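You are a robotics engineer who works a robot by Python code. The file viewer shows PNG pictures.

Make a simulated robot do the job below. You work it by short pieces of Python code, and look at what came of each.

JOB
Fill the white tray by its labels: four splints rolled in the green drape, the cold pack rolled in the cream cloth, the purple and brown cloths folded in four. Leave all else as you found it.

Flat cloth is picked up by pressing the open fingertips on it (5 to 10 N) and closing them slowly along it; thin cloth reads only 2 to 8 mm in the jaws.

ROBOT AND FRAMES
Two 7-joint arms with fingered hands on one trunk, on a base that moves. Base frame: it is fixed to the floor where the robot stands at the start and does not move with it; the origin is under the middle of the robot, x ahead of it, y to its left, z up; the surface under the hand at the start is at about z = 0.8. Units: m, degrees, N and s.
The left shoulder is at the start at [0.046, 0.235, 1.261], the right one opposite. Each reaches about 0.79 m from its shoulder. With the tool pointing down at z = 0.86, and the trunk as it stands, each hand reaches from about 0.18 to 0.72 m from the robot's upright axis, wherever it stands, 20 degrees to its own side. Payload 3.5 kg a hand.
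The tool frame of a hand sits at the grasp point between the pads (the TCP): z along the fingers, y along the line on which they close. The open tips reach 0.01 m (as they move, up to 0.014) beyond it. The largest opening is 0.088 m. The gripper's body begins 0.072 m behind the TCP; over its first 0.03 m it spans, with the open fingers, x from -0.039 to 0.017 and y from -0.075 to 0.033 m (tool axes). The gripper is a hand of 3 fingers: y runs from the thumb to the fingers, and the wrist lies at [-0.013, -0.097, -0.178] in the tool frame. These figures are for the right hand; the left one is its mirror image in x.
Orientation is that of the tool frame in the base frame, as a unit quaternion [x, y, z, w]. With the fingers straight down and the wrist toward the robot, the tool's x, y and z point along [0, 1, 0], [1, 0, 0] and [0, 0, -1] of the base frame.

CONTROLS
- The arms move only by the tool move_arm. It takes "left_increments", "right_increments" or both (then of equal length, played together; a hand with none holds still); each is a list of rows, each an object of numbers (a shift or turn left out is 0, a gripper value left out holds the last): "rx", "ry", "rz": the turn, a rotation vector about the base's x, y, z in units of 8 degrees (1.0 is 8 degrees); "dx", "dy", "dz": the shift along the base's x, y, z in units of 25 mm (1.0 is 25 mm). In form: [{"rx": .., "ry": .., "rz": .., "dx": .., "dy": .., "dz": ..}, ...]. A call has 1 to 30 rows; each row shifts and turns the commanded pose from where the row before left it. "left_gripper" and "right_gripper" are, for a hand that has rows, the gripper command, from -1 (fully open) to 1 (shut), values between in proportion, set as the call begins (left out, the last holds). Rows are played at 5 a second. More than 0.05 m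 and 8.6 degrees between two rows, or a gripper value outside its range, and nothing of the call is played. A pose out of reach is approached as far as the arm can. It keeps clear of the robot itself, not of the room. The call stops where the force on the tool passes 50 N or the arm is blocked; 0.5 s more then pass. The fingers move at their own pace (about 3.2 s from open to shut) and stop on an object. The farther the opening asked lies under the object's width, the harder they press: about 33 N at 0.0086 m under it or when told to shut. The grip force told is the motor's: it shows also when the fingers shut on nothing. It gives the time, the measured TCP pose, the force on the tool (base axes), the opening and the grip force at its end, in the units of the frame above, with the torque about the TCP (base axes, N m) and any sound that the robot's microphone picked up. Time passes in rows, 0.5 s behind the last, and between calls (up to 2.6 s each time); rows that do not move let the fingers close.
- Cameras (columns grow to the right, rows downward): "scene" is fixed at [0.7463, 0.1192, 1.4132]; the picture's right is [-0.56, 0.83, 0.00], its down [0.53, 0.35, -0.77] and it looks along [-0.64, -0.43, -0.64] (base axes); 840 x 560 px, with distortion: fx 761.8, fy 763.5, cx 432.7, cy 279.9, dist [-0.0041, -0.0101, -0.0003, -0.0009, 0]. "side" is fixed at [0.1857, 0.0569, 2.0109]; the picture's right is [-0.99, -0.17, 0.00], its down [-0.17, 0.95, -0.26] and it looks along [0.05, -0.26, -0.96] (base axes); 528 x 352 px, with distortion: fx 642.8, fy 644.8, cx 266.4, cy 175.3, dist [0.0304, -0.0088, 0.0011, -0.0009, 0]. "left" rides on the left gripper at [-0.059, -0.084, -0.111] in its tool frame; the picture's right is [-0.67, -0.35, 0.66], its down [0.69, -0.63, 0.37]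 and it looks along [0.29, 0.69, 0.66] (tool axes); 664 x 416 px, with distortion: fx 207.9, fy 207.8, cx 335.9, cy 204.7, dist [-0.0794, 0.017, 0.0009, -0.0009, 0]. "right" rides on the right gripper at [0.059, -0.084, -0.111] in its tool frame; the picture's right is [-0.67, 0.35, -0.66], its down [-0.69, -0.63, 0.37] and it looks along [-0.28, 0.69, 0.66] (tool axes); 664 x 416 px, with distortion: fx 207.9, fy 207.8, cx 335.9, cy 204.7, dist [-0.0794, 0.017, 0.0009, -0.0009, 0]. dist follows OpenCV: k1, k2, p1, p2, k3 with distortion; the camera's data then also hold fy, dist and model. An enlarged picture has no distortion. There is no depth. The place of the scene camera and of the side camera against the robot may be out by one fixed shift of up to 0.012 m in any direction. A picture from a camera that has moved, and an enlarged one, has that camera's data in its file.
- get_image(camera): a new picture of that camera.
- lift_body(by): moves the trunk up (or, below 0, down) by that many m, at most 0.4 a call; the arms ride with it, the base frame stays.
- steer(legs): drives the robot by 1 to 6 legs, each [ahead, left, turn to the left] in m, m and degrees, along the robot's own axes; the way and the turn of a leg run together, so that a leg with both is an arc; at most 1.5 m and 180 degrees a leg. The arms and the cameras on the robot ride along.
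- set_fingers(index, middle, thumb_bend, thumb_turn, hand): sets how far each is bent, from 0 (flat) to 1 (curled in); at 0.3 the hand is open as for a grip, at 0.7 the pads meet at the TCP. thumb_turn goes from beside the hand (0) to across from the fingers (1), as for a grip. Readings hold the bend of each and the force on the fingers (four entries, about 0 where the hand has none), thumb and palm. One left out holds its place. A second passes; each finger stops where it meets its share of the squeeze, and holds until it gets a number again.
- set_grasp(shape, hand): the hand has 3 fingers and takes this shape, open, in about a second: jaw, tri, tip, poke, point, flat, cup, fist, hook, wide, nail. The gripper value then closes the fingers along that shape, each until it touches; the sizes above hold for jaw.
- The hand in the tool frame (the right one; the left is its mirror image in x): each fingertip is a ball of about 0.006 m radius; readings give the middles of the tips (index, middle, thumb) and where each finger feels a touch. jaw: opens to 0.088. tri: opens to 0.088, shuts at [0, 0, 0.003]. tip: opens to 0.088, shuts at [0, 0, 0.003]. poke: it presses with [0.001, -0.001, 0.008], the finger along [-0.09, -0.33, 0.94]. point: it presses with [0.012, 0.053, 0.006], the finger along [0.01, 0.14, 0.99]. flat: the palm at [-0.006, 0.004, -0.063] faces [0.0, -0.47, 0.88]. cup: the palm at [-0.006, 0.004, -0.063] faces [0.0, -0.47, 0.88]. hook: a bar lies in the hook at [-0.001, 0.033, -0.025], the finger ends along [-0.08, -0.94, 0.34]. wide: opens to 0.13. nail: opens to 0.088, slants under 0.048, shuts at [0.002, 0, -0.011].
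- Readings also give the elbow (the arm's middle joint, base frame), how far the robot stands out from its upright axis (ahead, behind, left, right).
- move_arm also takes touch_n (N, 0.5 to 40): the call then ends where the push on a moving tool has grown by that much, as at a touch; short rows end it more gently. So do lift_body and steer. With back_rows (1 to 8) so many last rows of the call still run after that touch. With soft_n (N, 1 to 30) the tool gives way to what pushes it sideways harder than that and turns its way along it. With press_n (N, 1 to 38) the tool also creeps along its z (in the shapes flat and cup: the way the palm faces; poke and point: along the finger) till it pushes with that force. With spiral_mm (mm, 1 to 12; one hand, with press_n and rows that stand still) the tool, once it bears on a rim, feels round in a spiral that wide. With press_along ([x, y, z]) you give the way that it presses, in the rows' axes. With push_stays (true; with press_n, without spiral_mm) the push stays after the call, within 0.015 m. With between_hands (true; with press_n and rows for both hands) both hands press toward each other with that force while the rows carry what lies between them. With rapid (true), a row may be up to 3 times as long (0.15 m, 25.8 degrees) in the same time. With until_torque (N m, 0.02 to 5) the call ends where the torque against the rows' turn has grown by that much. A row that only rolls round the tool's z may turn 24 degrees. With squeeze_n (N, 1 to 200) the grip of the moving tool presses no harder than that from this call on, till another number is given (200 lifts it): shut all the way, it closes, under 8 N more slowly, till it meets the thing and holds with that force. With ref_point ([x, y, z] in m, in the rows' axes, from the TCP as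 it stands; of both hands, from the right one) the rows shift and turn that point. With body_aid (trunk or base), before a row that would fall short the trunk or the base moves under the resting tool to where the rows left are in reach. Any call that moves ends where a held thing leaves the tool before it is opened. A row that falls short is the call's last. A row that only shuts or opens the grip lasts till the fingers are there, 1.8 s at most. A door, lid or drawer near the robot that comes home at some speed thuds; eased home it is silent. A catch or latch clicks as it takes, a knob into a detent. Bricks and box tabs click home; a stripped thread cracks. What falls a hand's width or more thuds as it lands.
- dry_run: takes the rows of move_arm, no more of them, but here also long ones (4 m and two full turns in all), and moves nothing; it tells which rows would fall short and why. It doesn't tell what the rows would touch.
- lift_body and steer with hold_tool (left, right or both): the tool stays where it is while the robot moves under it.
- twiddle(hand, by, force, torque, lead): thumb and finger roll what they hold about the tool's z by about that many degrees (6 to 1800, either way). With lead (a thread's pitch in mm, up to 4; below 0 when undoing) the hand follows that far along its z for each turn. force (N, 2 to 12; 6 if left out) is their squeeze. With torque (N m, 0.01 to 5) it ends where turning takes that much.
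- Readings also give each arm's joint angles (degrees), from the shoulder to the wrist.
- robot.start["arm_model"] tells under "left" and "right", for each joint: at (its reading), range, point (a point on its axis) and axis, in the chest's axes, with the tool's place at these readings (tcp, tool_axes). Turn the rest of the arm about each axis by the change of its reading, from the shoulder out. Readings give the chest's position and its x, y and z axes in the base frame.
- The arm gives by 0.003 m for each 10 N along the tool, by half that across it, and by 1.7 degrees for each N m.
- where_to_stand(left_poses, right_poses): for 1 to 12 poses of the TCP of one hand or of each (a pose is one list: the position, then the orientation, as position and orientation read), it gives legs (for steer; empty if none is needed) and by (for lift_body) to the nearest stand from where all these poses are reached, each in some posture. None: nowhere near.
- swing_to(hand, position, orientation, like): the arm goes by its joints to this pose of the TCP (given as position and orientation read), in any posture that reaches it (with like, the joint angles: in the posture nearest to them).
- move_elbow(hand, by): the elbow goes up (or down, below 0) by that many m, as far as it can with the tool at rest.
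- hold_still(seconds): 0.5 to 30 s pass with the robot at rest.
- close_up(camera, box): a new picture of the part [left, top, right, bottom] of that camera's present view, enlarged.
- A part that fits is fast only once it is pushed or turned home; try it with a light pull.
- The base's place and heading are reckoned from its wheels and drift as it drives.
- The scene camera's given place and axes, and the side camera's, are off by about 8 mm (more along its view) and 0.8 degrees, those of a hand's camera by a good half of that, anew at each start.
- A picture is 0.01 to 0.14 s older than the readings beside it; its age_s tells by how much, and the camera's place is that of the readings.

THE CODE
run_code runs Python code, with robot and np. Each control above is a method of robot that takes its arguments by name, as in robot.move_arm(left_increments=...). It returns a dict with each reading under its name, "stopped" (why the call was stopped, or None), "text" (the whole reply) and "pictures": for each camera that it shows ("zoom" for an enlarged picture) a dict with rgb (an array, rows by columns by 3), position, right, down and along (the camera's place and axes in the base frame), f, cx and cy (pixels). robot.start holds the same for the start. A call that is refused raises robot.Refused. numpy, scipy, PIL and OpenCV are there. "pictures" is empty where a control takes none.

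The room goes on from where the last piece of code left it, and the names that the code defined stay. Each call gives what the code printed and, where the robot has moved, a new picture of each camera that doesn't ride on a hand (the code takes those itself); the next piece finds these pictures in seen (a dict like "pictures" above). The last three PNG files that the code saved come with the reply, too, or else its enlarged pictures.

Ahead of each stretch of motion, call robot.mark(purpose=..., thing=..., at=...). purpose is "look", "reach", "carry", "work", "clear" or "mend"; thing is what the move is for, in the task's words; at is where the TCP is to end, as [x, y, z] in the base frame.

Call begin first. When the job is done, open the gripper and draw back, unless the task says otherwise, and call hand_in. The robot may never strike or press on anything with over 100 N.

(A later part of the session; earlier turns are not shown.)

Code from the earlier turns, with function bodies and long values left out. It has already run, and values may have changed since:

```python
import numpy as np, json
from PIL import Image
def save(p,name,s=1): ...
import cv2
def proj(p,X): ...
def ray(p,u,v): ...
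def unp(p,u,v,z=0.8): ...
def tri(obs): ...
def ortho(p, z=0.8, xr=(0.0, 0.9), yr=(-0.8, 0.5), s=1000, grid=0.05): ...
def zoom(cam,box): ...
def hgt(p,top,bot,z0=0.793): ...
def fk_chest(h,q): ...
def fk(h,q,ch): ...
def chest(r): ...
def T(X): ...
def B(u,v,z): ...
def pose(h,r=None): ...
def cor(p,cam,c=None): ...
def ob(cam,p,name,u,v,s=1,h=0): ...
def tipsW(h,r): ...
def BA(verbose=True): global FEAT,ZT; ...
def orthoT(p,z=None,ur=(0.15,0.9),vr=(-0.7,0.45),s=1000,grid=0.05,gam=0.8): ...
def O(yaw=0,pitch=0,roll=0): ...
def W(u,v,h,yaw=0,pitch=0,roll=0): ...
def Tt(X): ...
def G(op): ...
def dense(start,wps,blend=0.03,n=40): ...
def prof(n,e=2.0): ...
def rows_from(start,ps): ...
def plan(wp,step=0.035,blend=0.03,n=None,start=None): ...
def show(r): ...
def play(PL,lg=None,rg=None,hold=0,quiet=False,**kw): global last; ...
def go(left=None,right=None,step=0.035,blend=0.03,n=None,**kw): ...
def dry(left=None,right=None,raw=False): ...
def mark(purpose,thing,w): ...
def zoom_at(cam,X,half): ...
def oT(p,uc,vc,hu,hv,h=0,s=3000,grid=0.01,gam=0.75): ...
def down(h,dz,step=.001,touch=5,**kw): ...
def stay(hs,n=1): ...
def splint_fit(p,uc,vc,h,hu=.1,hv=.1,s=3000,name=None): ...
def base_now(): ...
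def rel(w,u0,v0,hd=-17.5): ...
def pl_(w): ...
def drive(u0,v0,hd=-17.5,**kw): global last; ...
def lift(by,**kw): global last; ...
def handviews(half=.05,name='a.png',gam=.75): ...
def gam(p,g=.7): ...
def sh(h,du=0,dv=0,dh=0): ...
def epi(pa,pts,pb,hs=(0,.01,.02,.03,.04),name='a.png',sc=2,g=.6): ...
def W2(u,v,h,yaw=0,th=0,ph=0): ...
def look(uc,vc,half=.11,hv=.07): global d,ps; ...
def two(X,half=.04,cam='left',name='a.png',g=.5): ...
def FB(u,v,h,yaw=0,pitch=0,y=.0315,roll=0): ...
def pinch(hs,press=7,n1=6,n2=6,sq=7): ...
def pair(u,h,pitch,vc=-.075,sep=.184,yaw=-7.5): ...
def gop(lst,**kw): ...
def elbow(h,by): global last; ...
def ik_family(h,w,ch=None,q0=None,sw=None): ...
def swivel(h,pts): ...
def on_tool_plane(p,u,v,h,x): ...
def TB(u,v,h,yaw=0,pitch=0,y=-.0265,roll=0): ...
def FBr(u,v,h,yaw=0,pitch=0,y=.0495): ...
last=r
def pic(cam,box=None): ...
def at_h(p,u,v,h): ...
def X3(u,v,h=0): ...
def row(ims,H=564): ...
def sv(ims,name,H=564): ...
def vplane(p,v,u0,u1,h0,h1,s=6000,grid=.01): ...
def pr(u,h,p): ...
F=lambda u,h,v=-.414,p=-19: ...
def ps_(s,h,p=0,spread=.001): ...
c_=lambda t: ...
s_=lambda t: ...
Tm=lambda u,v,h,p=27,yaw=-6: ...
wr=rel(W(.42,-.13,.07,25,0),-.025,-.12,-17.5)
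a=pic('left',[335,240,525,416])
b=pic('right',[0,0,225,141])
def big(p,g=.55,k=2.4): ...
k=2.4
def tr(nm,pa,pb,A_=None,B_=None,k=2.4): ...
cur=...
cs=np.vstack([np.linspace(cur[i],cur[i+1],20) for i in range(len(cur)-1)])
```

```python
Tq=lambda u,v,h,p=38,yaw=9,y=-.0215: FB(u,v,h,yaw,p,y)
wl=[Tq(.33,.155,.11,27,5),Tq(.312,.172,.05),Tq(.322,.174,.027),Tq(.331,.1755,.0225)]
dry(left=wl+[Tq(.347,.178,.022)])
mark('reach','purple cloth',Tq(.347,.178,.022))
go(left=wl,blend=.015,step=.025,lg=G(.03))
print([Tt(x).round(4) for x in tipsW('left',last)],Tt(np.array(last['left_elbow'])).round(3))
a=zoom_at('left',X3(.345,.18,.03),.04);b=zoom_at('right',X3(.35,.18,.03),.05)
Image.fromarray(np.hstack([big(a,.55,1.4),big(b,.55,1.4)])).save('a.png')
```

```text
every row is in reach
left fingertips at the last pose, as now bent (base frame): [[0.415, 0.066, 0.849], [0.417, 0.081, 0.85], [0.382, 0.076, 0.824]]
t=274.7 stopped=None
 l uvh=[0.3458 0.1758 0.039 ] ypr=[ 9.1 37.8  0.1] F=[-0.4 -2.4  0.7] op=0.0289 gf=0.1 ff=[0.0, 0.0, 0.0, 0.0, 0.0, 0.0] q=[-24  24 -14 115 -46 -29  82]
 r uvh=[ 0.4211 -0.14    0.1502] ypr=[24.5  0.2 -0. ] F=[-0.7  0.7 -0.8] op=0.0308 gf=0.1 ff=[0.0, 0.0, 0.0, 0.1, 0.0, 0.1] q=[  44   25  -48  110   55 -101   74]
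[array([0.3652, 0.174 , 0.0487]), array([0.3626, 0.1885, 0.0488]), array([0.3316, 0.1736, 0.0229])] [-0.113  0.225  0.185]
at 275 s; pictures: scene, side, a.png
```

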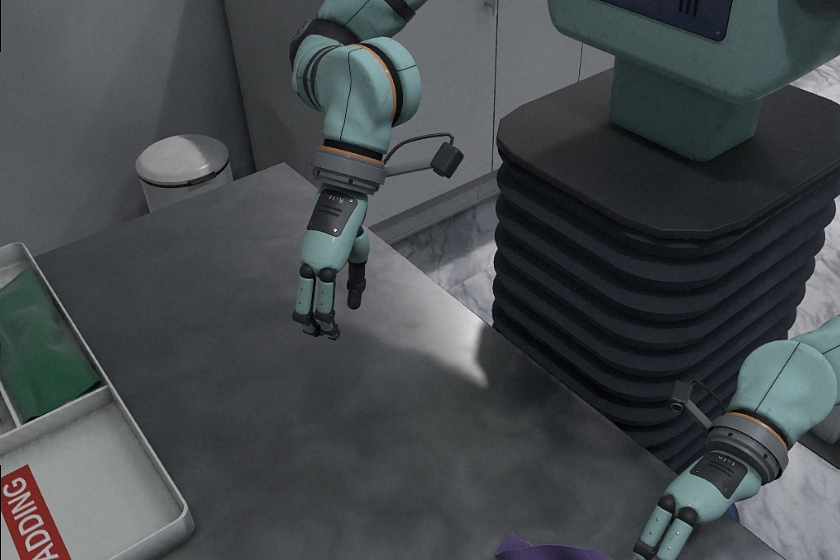

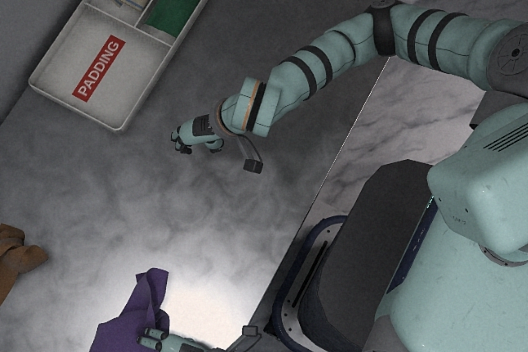

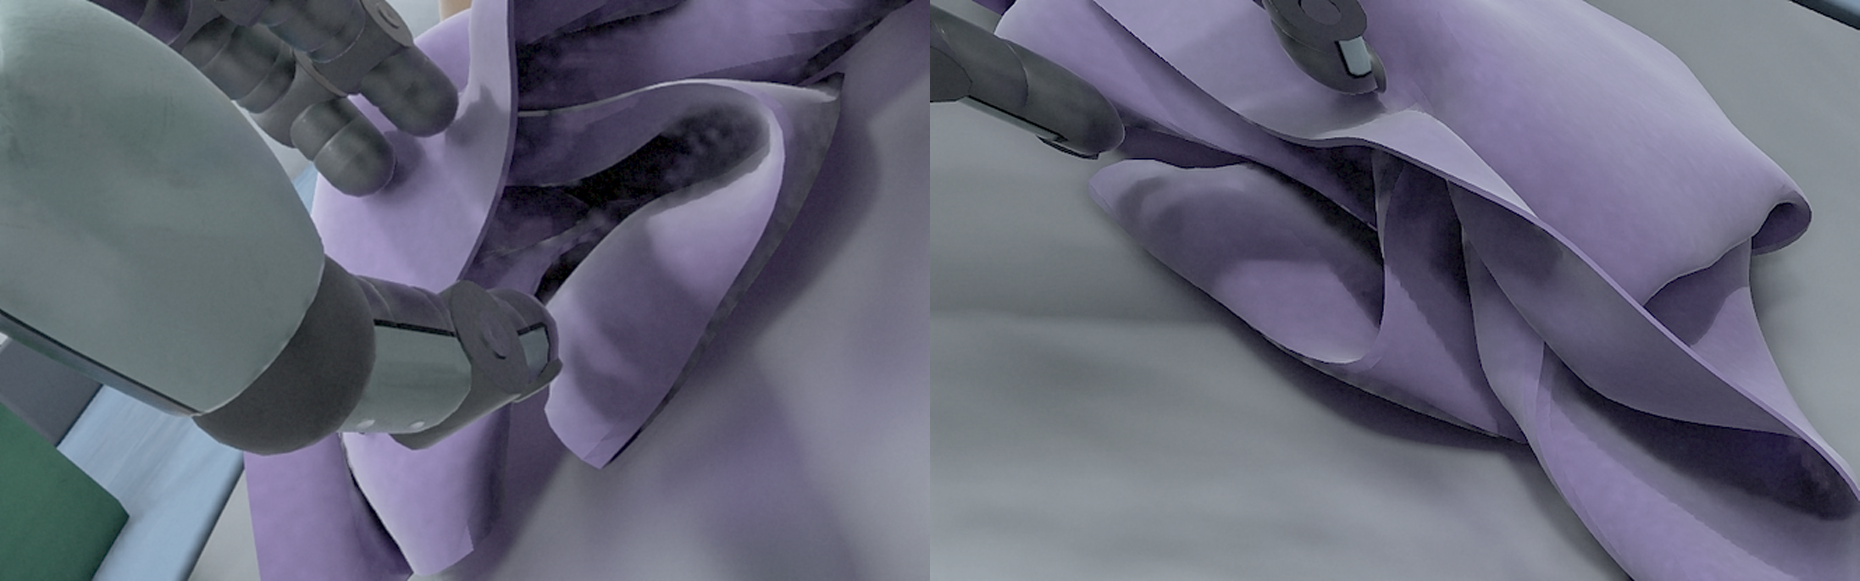

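```python
def curve(A_,B_,pas,cur,ka=1.4,kb=1.4,offb=930):
    cur=np.array(cur,float);cs=np.vstack([np.linspace(cur[i],cur[i+1],20) for i in range(len(cur)-1)])
    for pa in pas:
        o=[tri([(A_,pa[0]/ka,pa[1]/ka),(B_,(c[0]-offb)/kb,c[1]/kb)]) for c in cs];i=np.argmin([x[1][0] for x in o]);print(pa,cs[i].round(),Tt(o[i][0]).round(4),o[i][1])
curve(a,b,[(513,60),(513,130),(500,205),(483,245),(465,275)],[(1087,0),(1150,57),(1230,112),(1300,140),(1385,142),(1500,200),(1600,265)])
print('ball',Tt(tri([(a,420/1.4,100/1.4),(b,(1345-930)/1.4,55/1.4)])[0]).round(4))
a2=pic('left');Image.fromarray(big(zoom_at('left',X3(.345,.19,.03),.075),.55,2)).save('a.png')
s=pic('side',[90,270,213,352]);Image.fromarray(big(s,.55,2)).save('b.png')
```

```text
(513, 60) [1222.  106.] [0.3465 0.1502 0.0487] [0. 0.]
(513, 130) [1230.  112.] [0.3481 0.1585 0.0414] [0. 0.]
(500, 205) [1217.  103.] [0.3479 0.1684 0.0346] [0. 0.]
(483, 245) [1192.   86.] [0.3461 0.174  0.0324] [0. 0.]
(465, 275) [1163.   66.] [0.3437 0.1782 0.0316] [0. 0.]
ball [0.3659 0.1731 0.0495]
at 275 s; pictures: a.png, b.png
```

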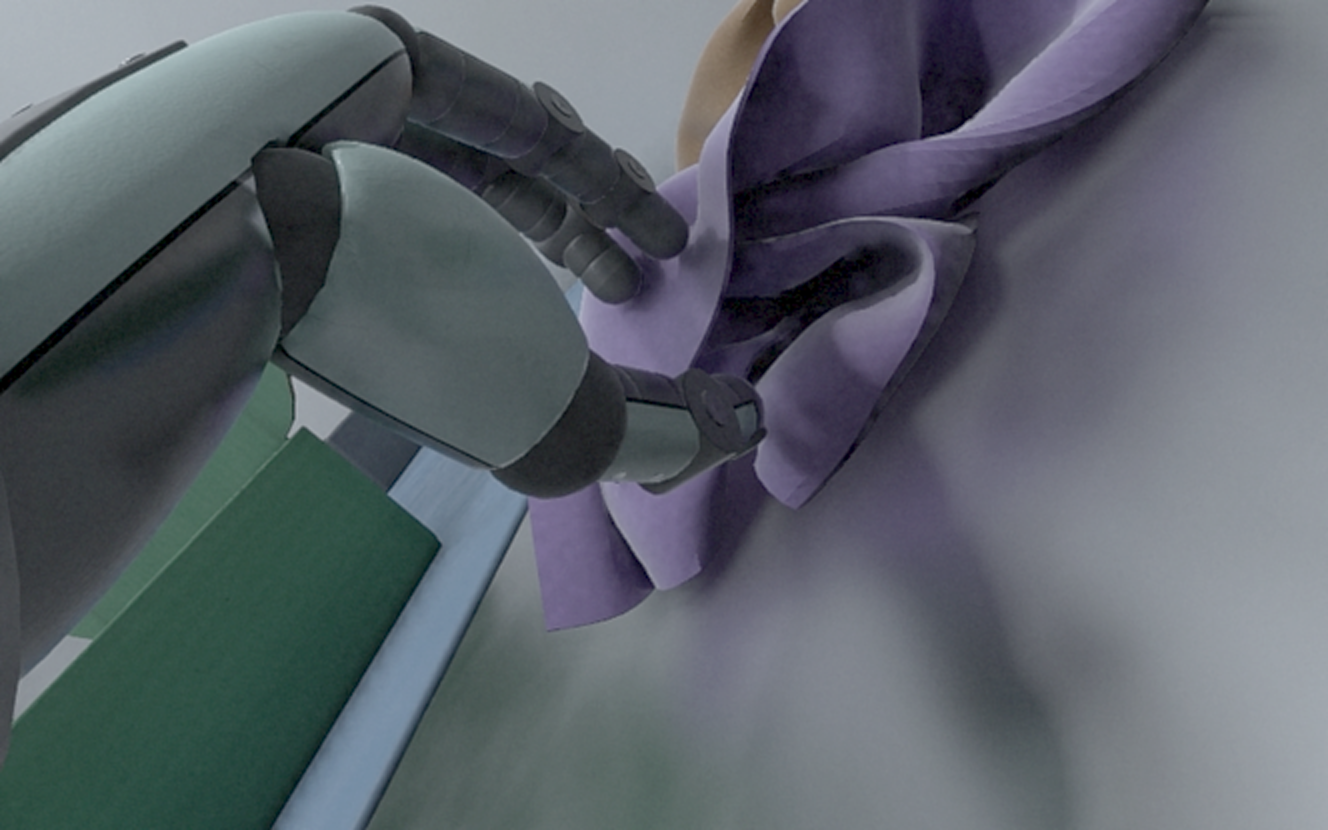

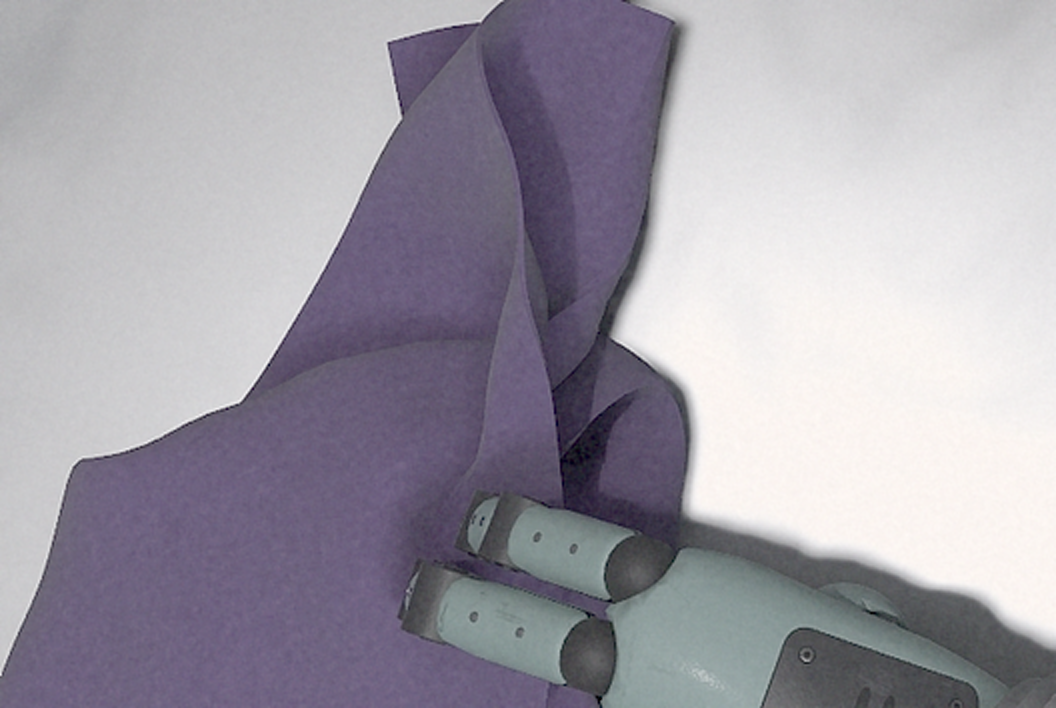

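```python
wl=[Tq(.3315,.176,.0225,y=-.0215-.0125*i/4) for i in (1,2,3,4)]+[Tq(u,v,.022,y=-.034) for u,v in((.337,.177),(.343,.178),(.349,.179))]
play({'left':wl},lg=G(.055))
print([Tt(x).round(4) for x in tipsW('left',last)])
a=zoom_at('left',X3(.35,.18,.03),.045);b=zoom_at('right',X3(.35,.18,.03),.05)
Image.fromarray(np.hstack([big(a,.55,1.4),big(b,.55,1.4)])).save('a.png')
```

```text
t=277.0 stopped=None
 l uvh=[0.3732 0.1823 0.0443] ypr=[ 9.1 38.1 -0. ] F=[-1.9 -1.   2.4] op=0.0551 gf=0.0 ff=[0.0, 0.0, 0.1, 0.1, 0.0, 0.0] q=[-20  25 -14 113 -41 -31  80]
 r uvh=[ 0.4211 -0.1401  0.1498] ypr=[24.5  0.2 -0. ] F=[-0.2  0.6 -0.5] op=0.0308 gf=0.1 ff=[0.0, 0.0, 0.1, 0.0, 0.1, 0.1] q=[  44   25  -48  110   55 -101   74]
[array([0.4024, 0.182 , 0.0615]), array([0.3992, 0.1964, 0.0626]), array([0.3479, 0.1784, 0.0211])]
at 277 s; pictures: scene, side, a.png
```

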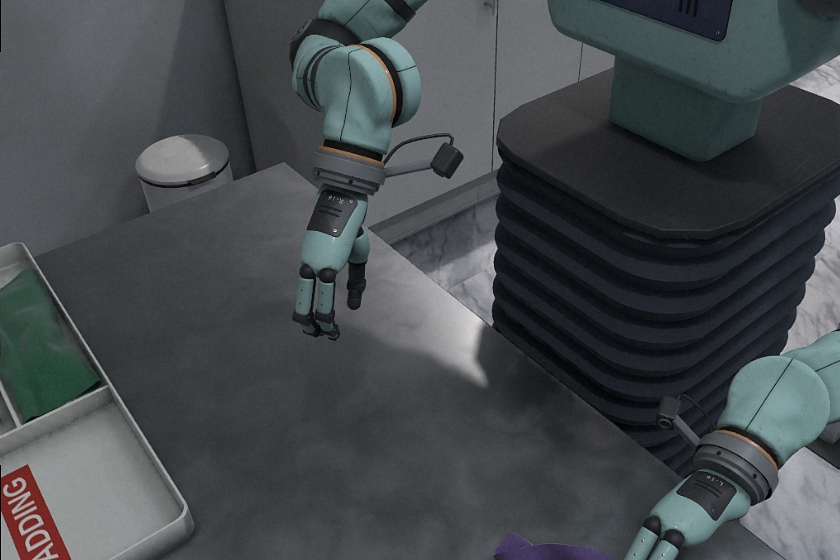

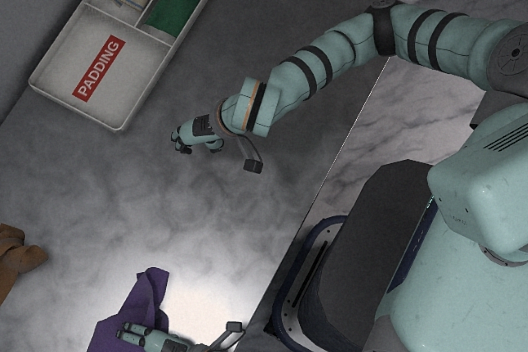

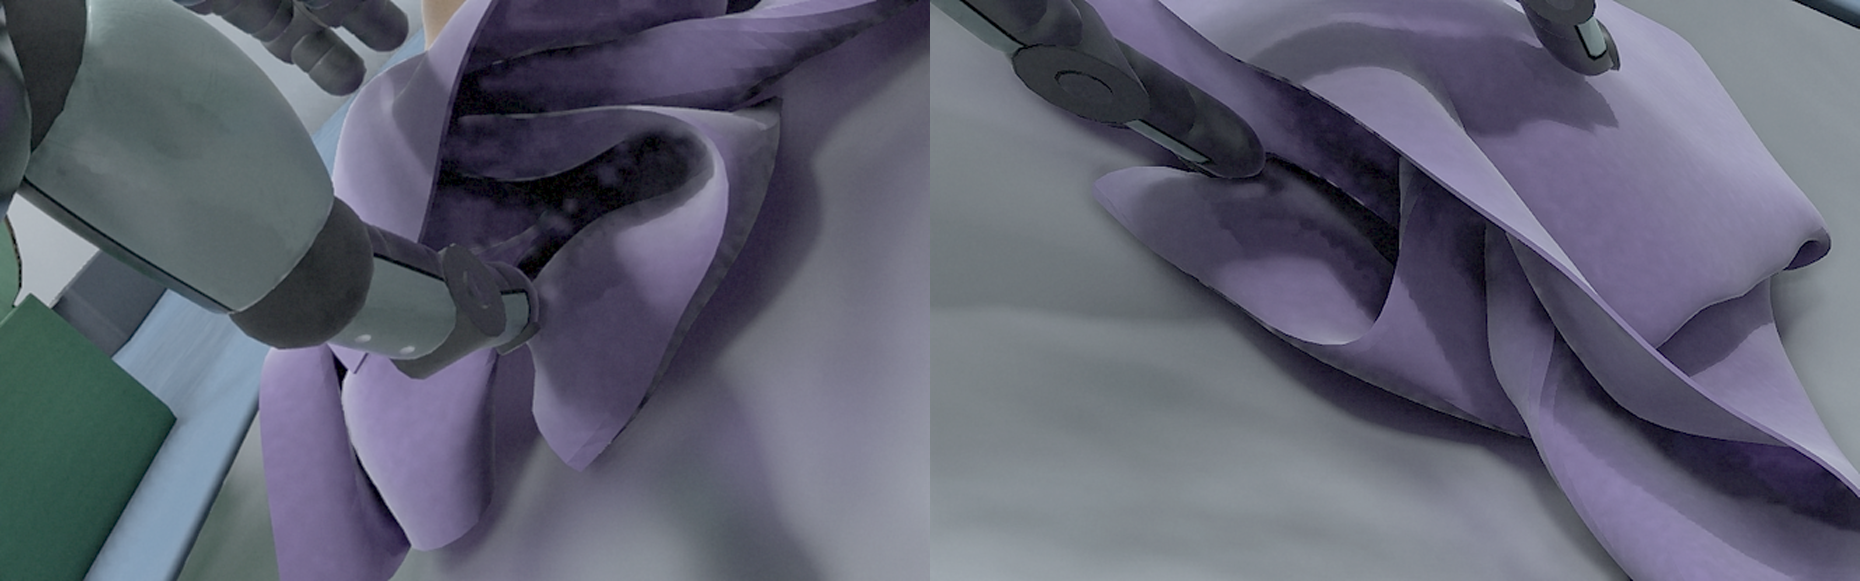

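```python
curve(a,b,[(467,40),(452,100),(437,180),(421,243)],[(1100,-30),(1140,0),(1200,38),(1270,75),(1350,125),(1420,178),(1500,230),(1600,305)])
print([at_h(a,355/1.4,372/1.4,h).round(4) for h in (.02,.025,.03,.035)])
s=pic('side',[90,270,213,352]);Image.fromarray(big(s,.55,2)).save('b.png')
```

```text
(467, 40) [1266.   73.] [0.3529 0.149  0.0576] [0. 0.]
(452, 100) [1233.   56.] [0.3506 0.157  0.0529] [0. 0.]
(437, 180) [1211.   44.] [0.3497 0.1687 0.0451] [0. 0.]
(421, 243) [1181.   26.] [0.3478 0.1784 0.0395] [0. 0.]
[array([0.3645, 0.2266, 0.02  ]), array([0.3546, 0.2162, 0.025 ]), array([0.3447, 0.2058, 0.03  ]), array([0.3348, 0.1953, 0.035 ])]
at 277 s; pictures: b.png
```

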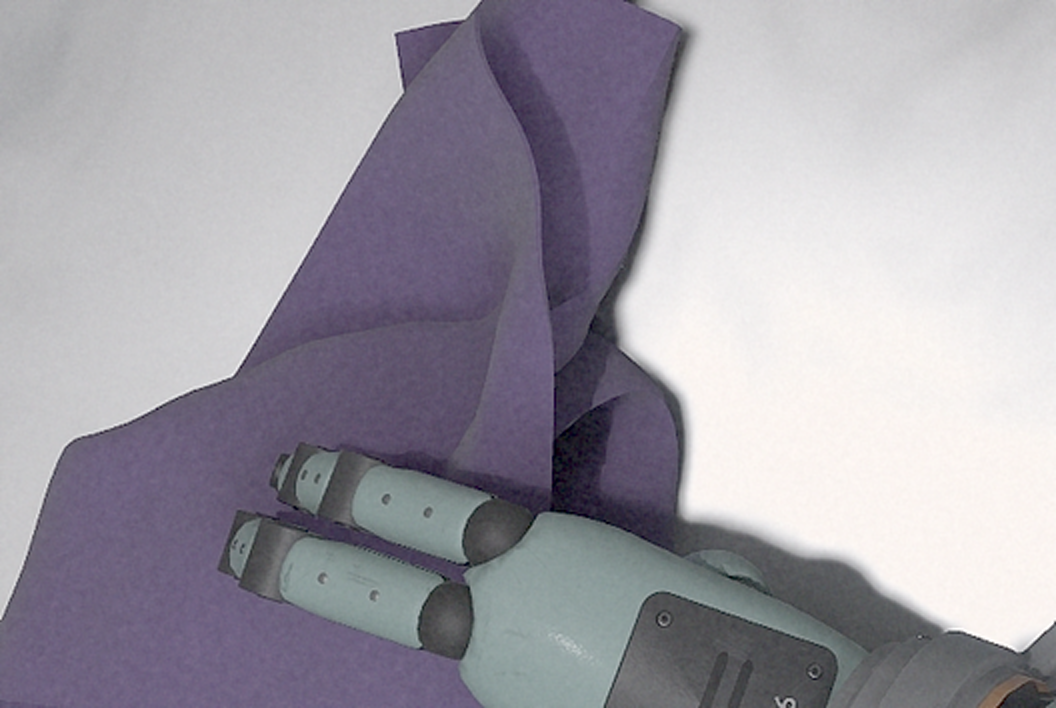

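```python
w=W(.368,.186,.053,9,38)
mark('reach','purple cloth',w)
play({'left':[W(.371,.184,.048,9,38),W(.369,.185,.051,9,38)]+[w]*9},lg=1,squeeze_n=7)
print(last['left_fingertips'])
a=zoom_at('left',X3(.36,.18,.04),.045);b=zoom_at('right',X3(.36,.18,.04),.05)
Image.fromarray(np.hstack([big(a,.55,1.4),big(b,.55,1.4)])).save('a.png')
```

```text
t=279.6 stopped=None
 l uvh=[0.3677 0.1861 0.0531] ypr=[ 9.1 38.1 -0. ] F=[-1.7 -2.6  0.2] op=0.0000 gf=7.0 ff=[0.1, 0.0, 0.0, 0.1, 0.2, 0.0] q=[-21  26 -13 115 -39 -32  79]
 r uvh=[ 0.4211 -0.1401  0.1498] ypr=[24.5  0.2 -0. ] F=[-0.8 -0.2 -0.4] op=0.0308 gf=0.1 ff=[0.1, 0.0, 0.0, 0.2, 0.1, 0.0] q=[  44   25  -48  110   55 -101   74]
[[-0.0062, 0.0005, 0.0025], [0.0095, 0.001, 0.0046], [0.0013, -0.0085, 0.0043]]
at 280 s; pictures: scene, side, a.png
```

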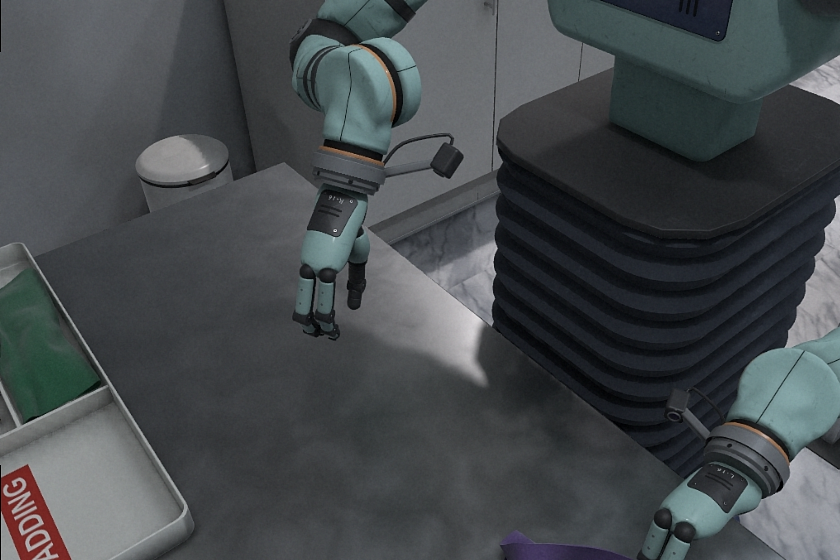

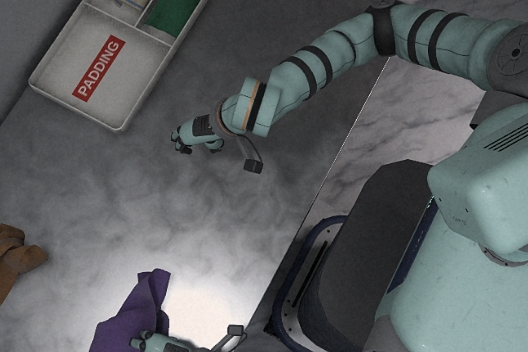

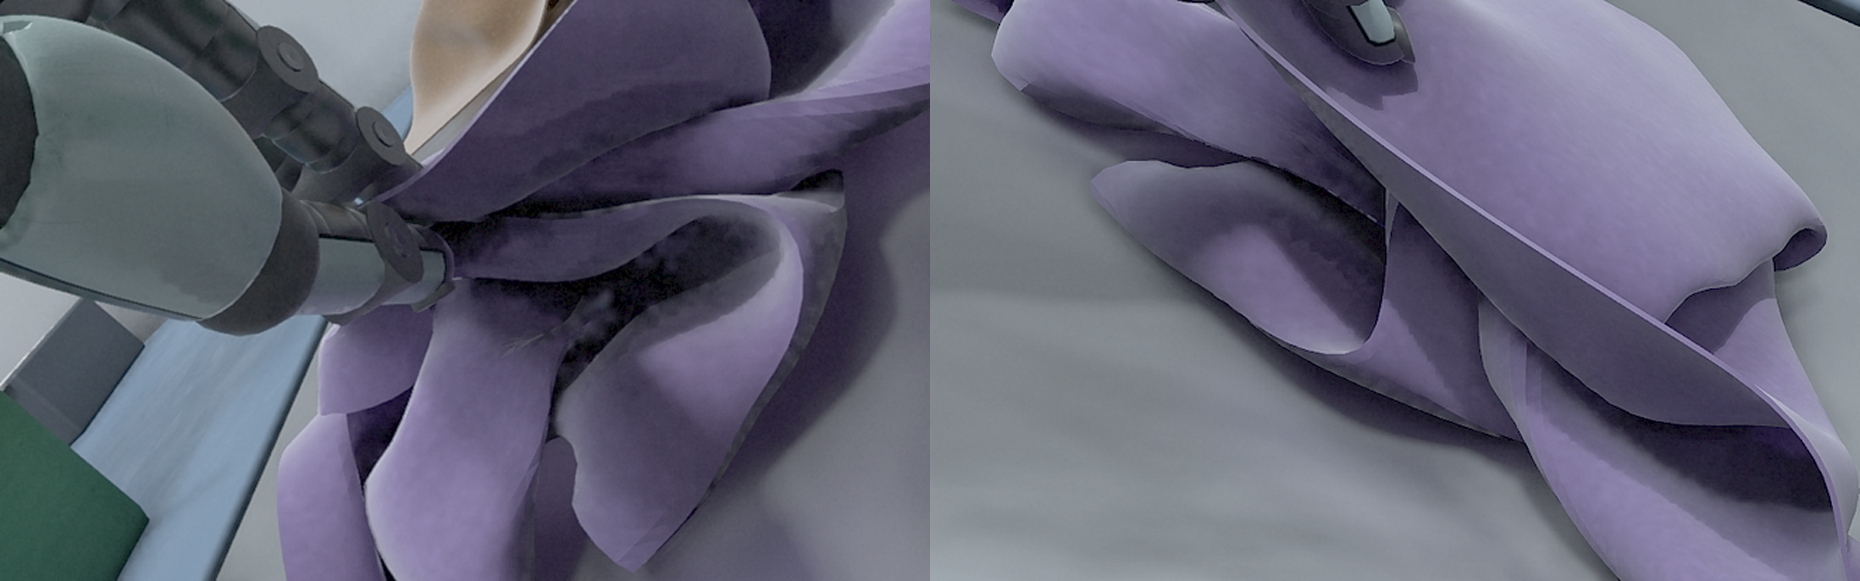

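```python
wl=[W(.375,.18,.12,8,35),W(.40,.13,.28,4,33),W(.43,.05,.41,0,33)]
dry(left=wl)
mark('carry','purple cloth',wl[-1])
go(left=wl,step=.028,blend=.04)
handviews(.3,'a.png',.6)
e=zoom_at('scene',X3(.43,.05,.22),.2);Image.fromarray(big(e,.55,1.5)).save('b.png')
```

```text
left hand would fall short: row 2, 3 (row 2: joint 4 at its end (1 is at the shoulder); short by 0.043 m and 1.0 degrees; another posture of the arm reaches the last pose; with body_aid the robot looks for a place from which the rows are in reach)
left fingertips at the last pose, as now bent (base frame): [[0.425, -0.073, 1.209], [0.431, -0.061, 1.208], [0.42, -0.067, 1.204]]
t=281.9 stopped=None
 l uvh=[0.3932 0.1438 0.2354] ypr=[ 4.6 33.4  0.1] F=[ 0.4 -2.3  0.8] op=0.0000 gf=7.5 ff=[0.1, 0.0, 0.1, 0.0, 0.0, 0.1] q=[ -3  35  -8 144  19 -80  61]
 r uvh=[ 0.4209 -0.1404  0.1496] ypr=[24.5  0.2 -0. ] F=[-0.9  0.6 -0.5] op=0.0308 gf=0.0 ff=[0.0, 0.1, 0.1, 0.0, 0.0, 0.1] q=[  44   25  -48  110   55 -101   74]
at 283 s; pictures: scene, side, a.png, b.png
```

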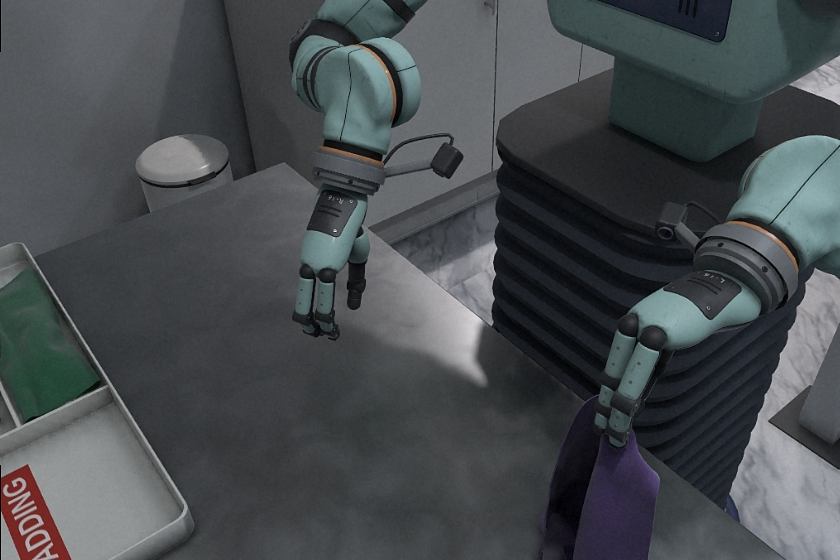

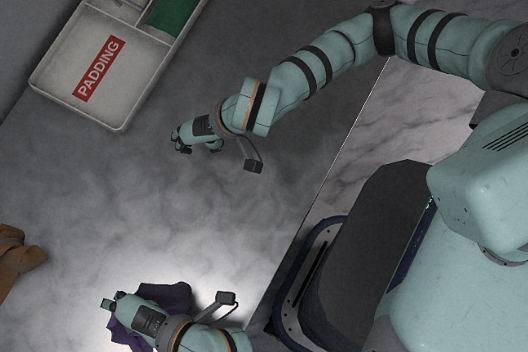

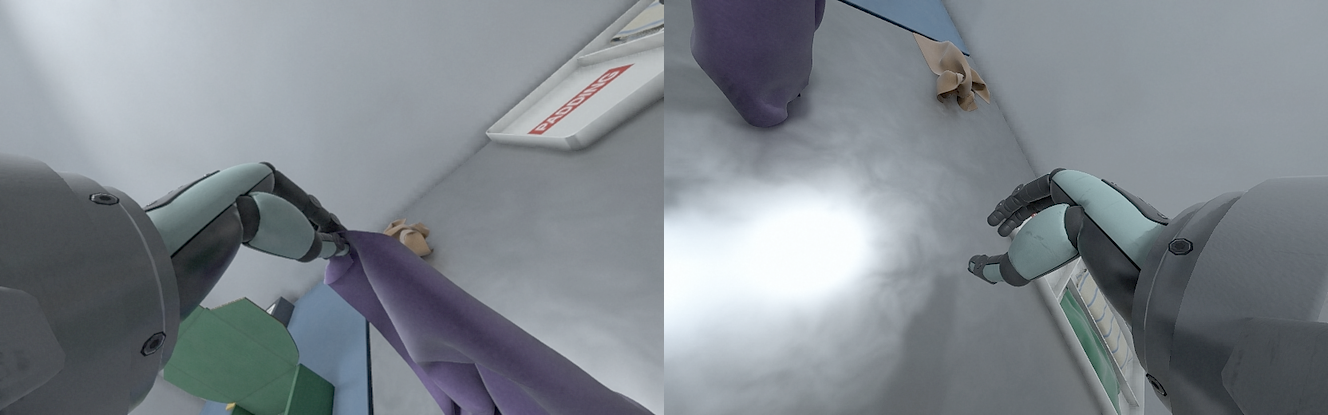

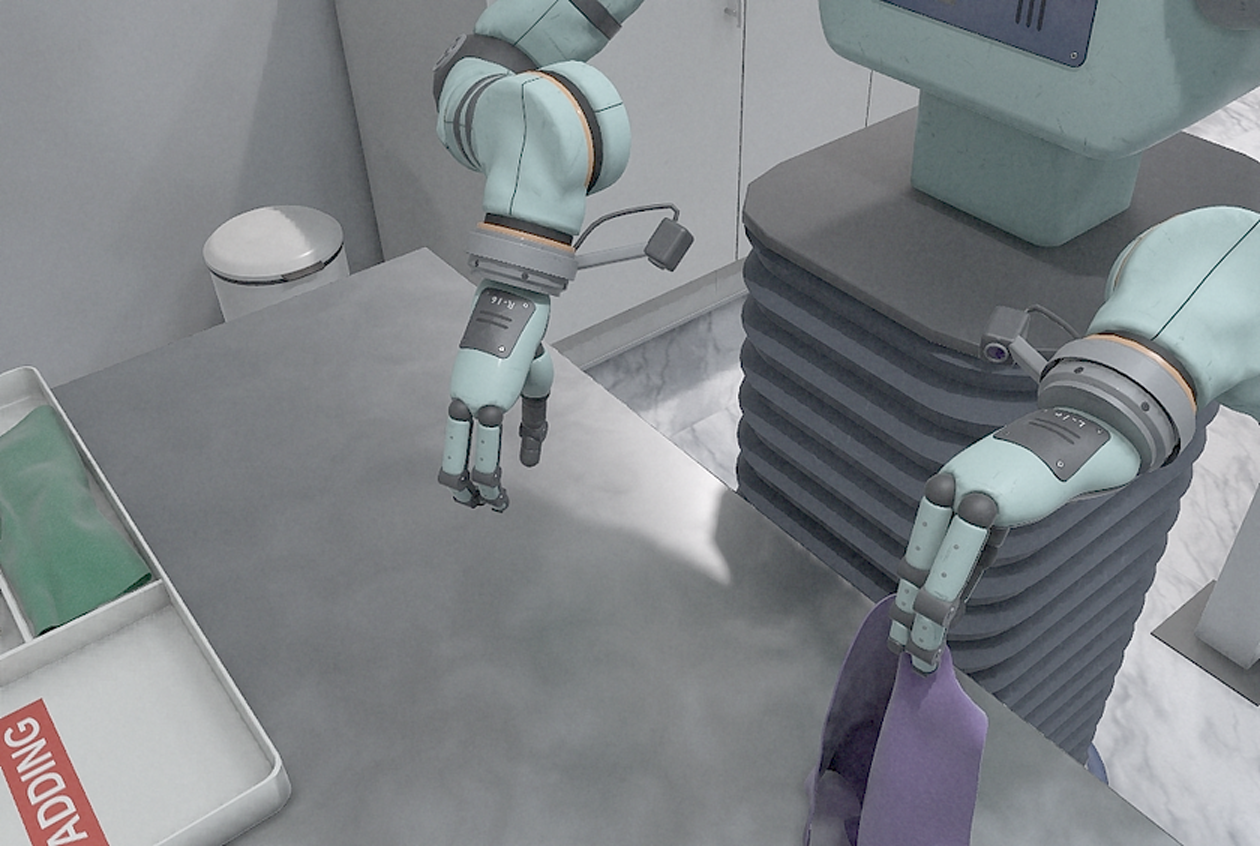

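```python
wl=[W(.45,.10,.32,2,30),W(.49,.03,.42,0,28)]
r=dry(left=wl)
if 'every row' in r['text']:
    mark('carry','purple cloth',wl[-1])
    go(left=wl,step=.028,blend=.04)
    handviews(.3,'a.png',.6)
    e=zoom_at('scene',X3(.49,.03,.22),.2);Image.fromarray(big(e,.5,1.5)).save('b.png')
```

```text
every row is in reach
left fingertips at the last pose, as now bent (base frame): [[0.476, -0.11, 1.219], [0.482, -0.097, 1.217], [0.47, -0.103, 1.214]]
t=287.9 stopped=None
 l uvh=[0.4908 0.029  0.4195] ypr=[ 0.1 28.4 -0.1] F=[-1.8 -2.5 -0.9] op=0.0000 gf=6.9 ff=[0.1, 0.1, 0.0, 0.1, 0.0, 0.0] q=[  50   14   -5  126   53 -138   73]
 r uvh=[ 0.4211 -0.1404  0.1498] ypr=[24.5  0.2 -0. ] F=[-0.6  0.6 -0.3] op=0.0308 gf=0.0 ff=[0.1, 0.0, 0.0, 0.0, 0.0, 0.0] q=[  44   25  -48  111   55 -101   74]
at 288 s; pictures: scene, side, a.png, b.png
```

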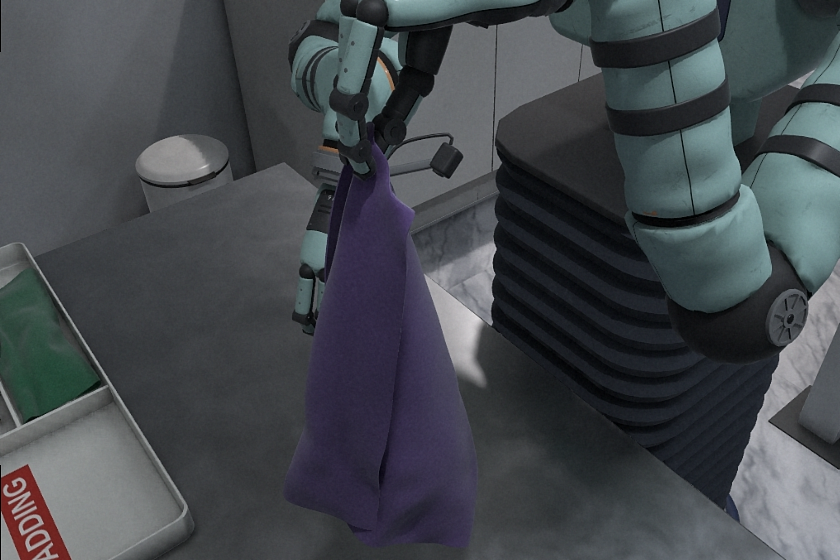

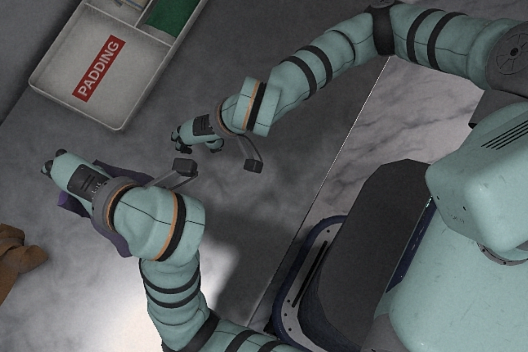

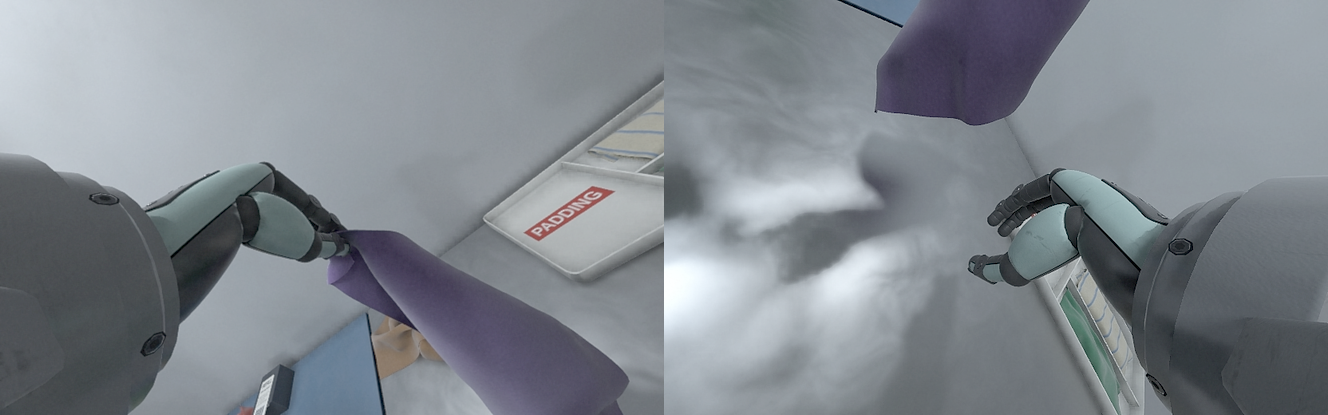

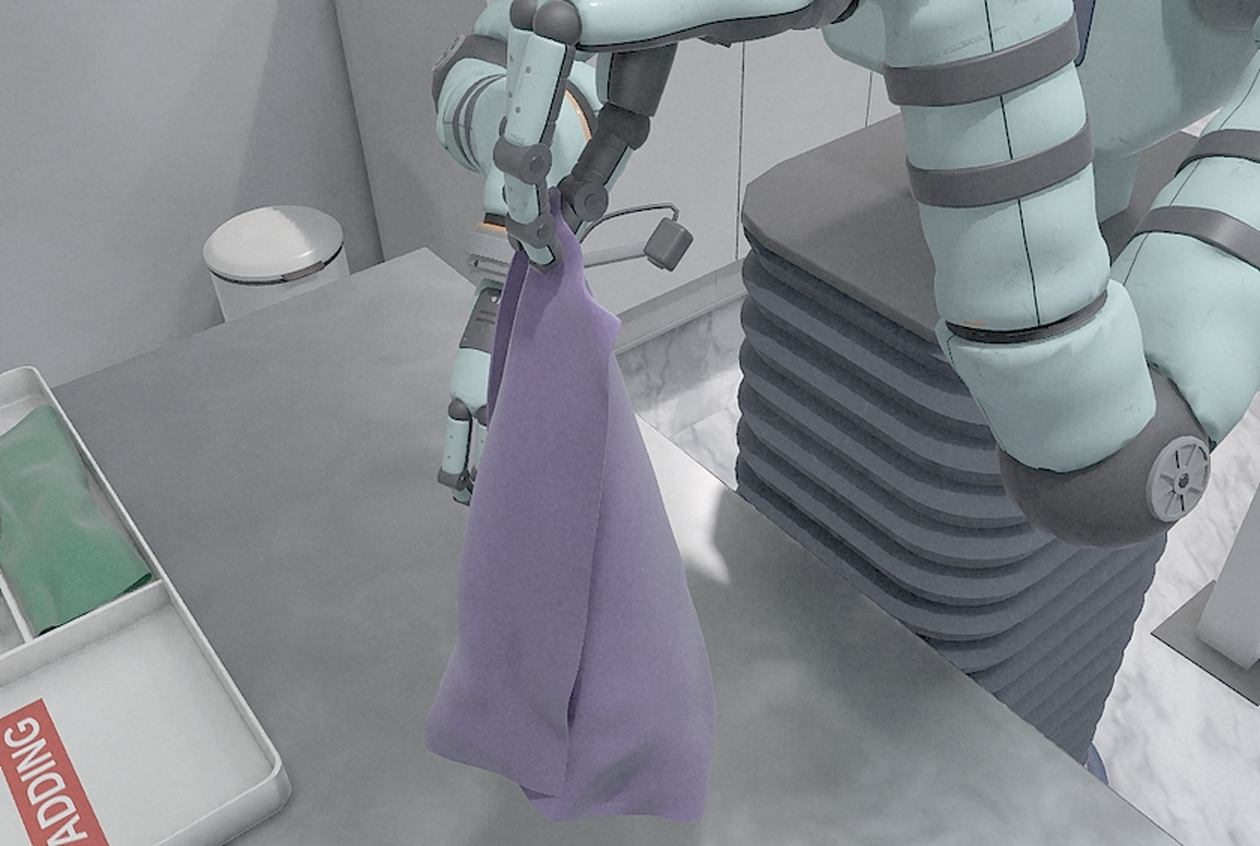

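```python
e=pic('scene',[255,390,510,560]);b=pic('right',[170,0,430,163]);s=pic('side',[30,140,195,250]);a=pic('left',[320,205,656,416])
Image.fromarray(big(e,.45,1.8)).save('a.png');Image.fromarray(big(b,.45,2)).save('b.png')
Image.fromarray(np.hstack([cv2.resize(gam(s,.45),(900,600),interpolation=cv2.INTER_CUBIC),cv2.resize(gam(a,.45),(958,600),interpolation=cv2.INTER_CUBIC)])).save('c.png')
```

```text
at 291 s; pictures: a.png, b.png, c.png
```

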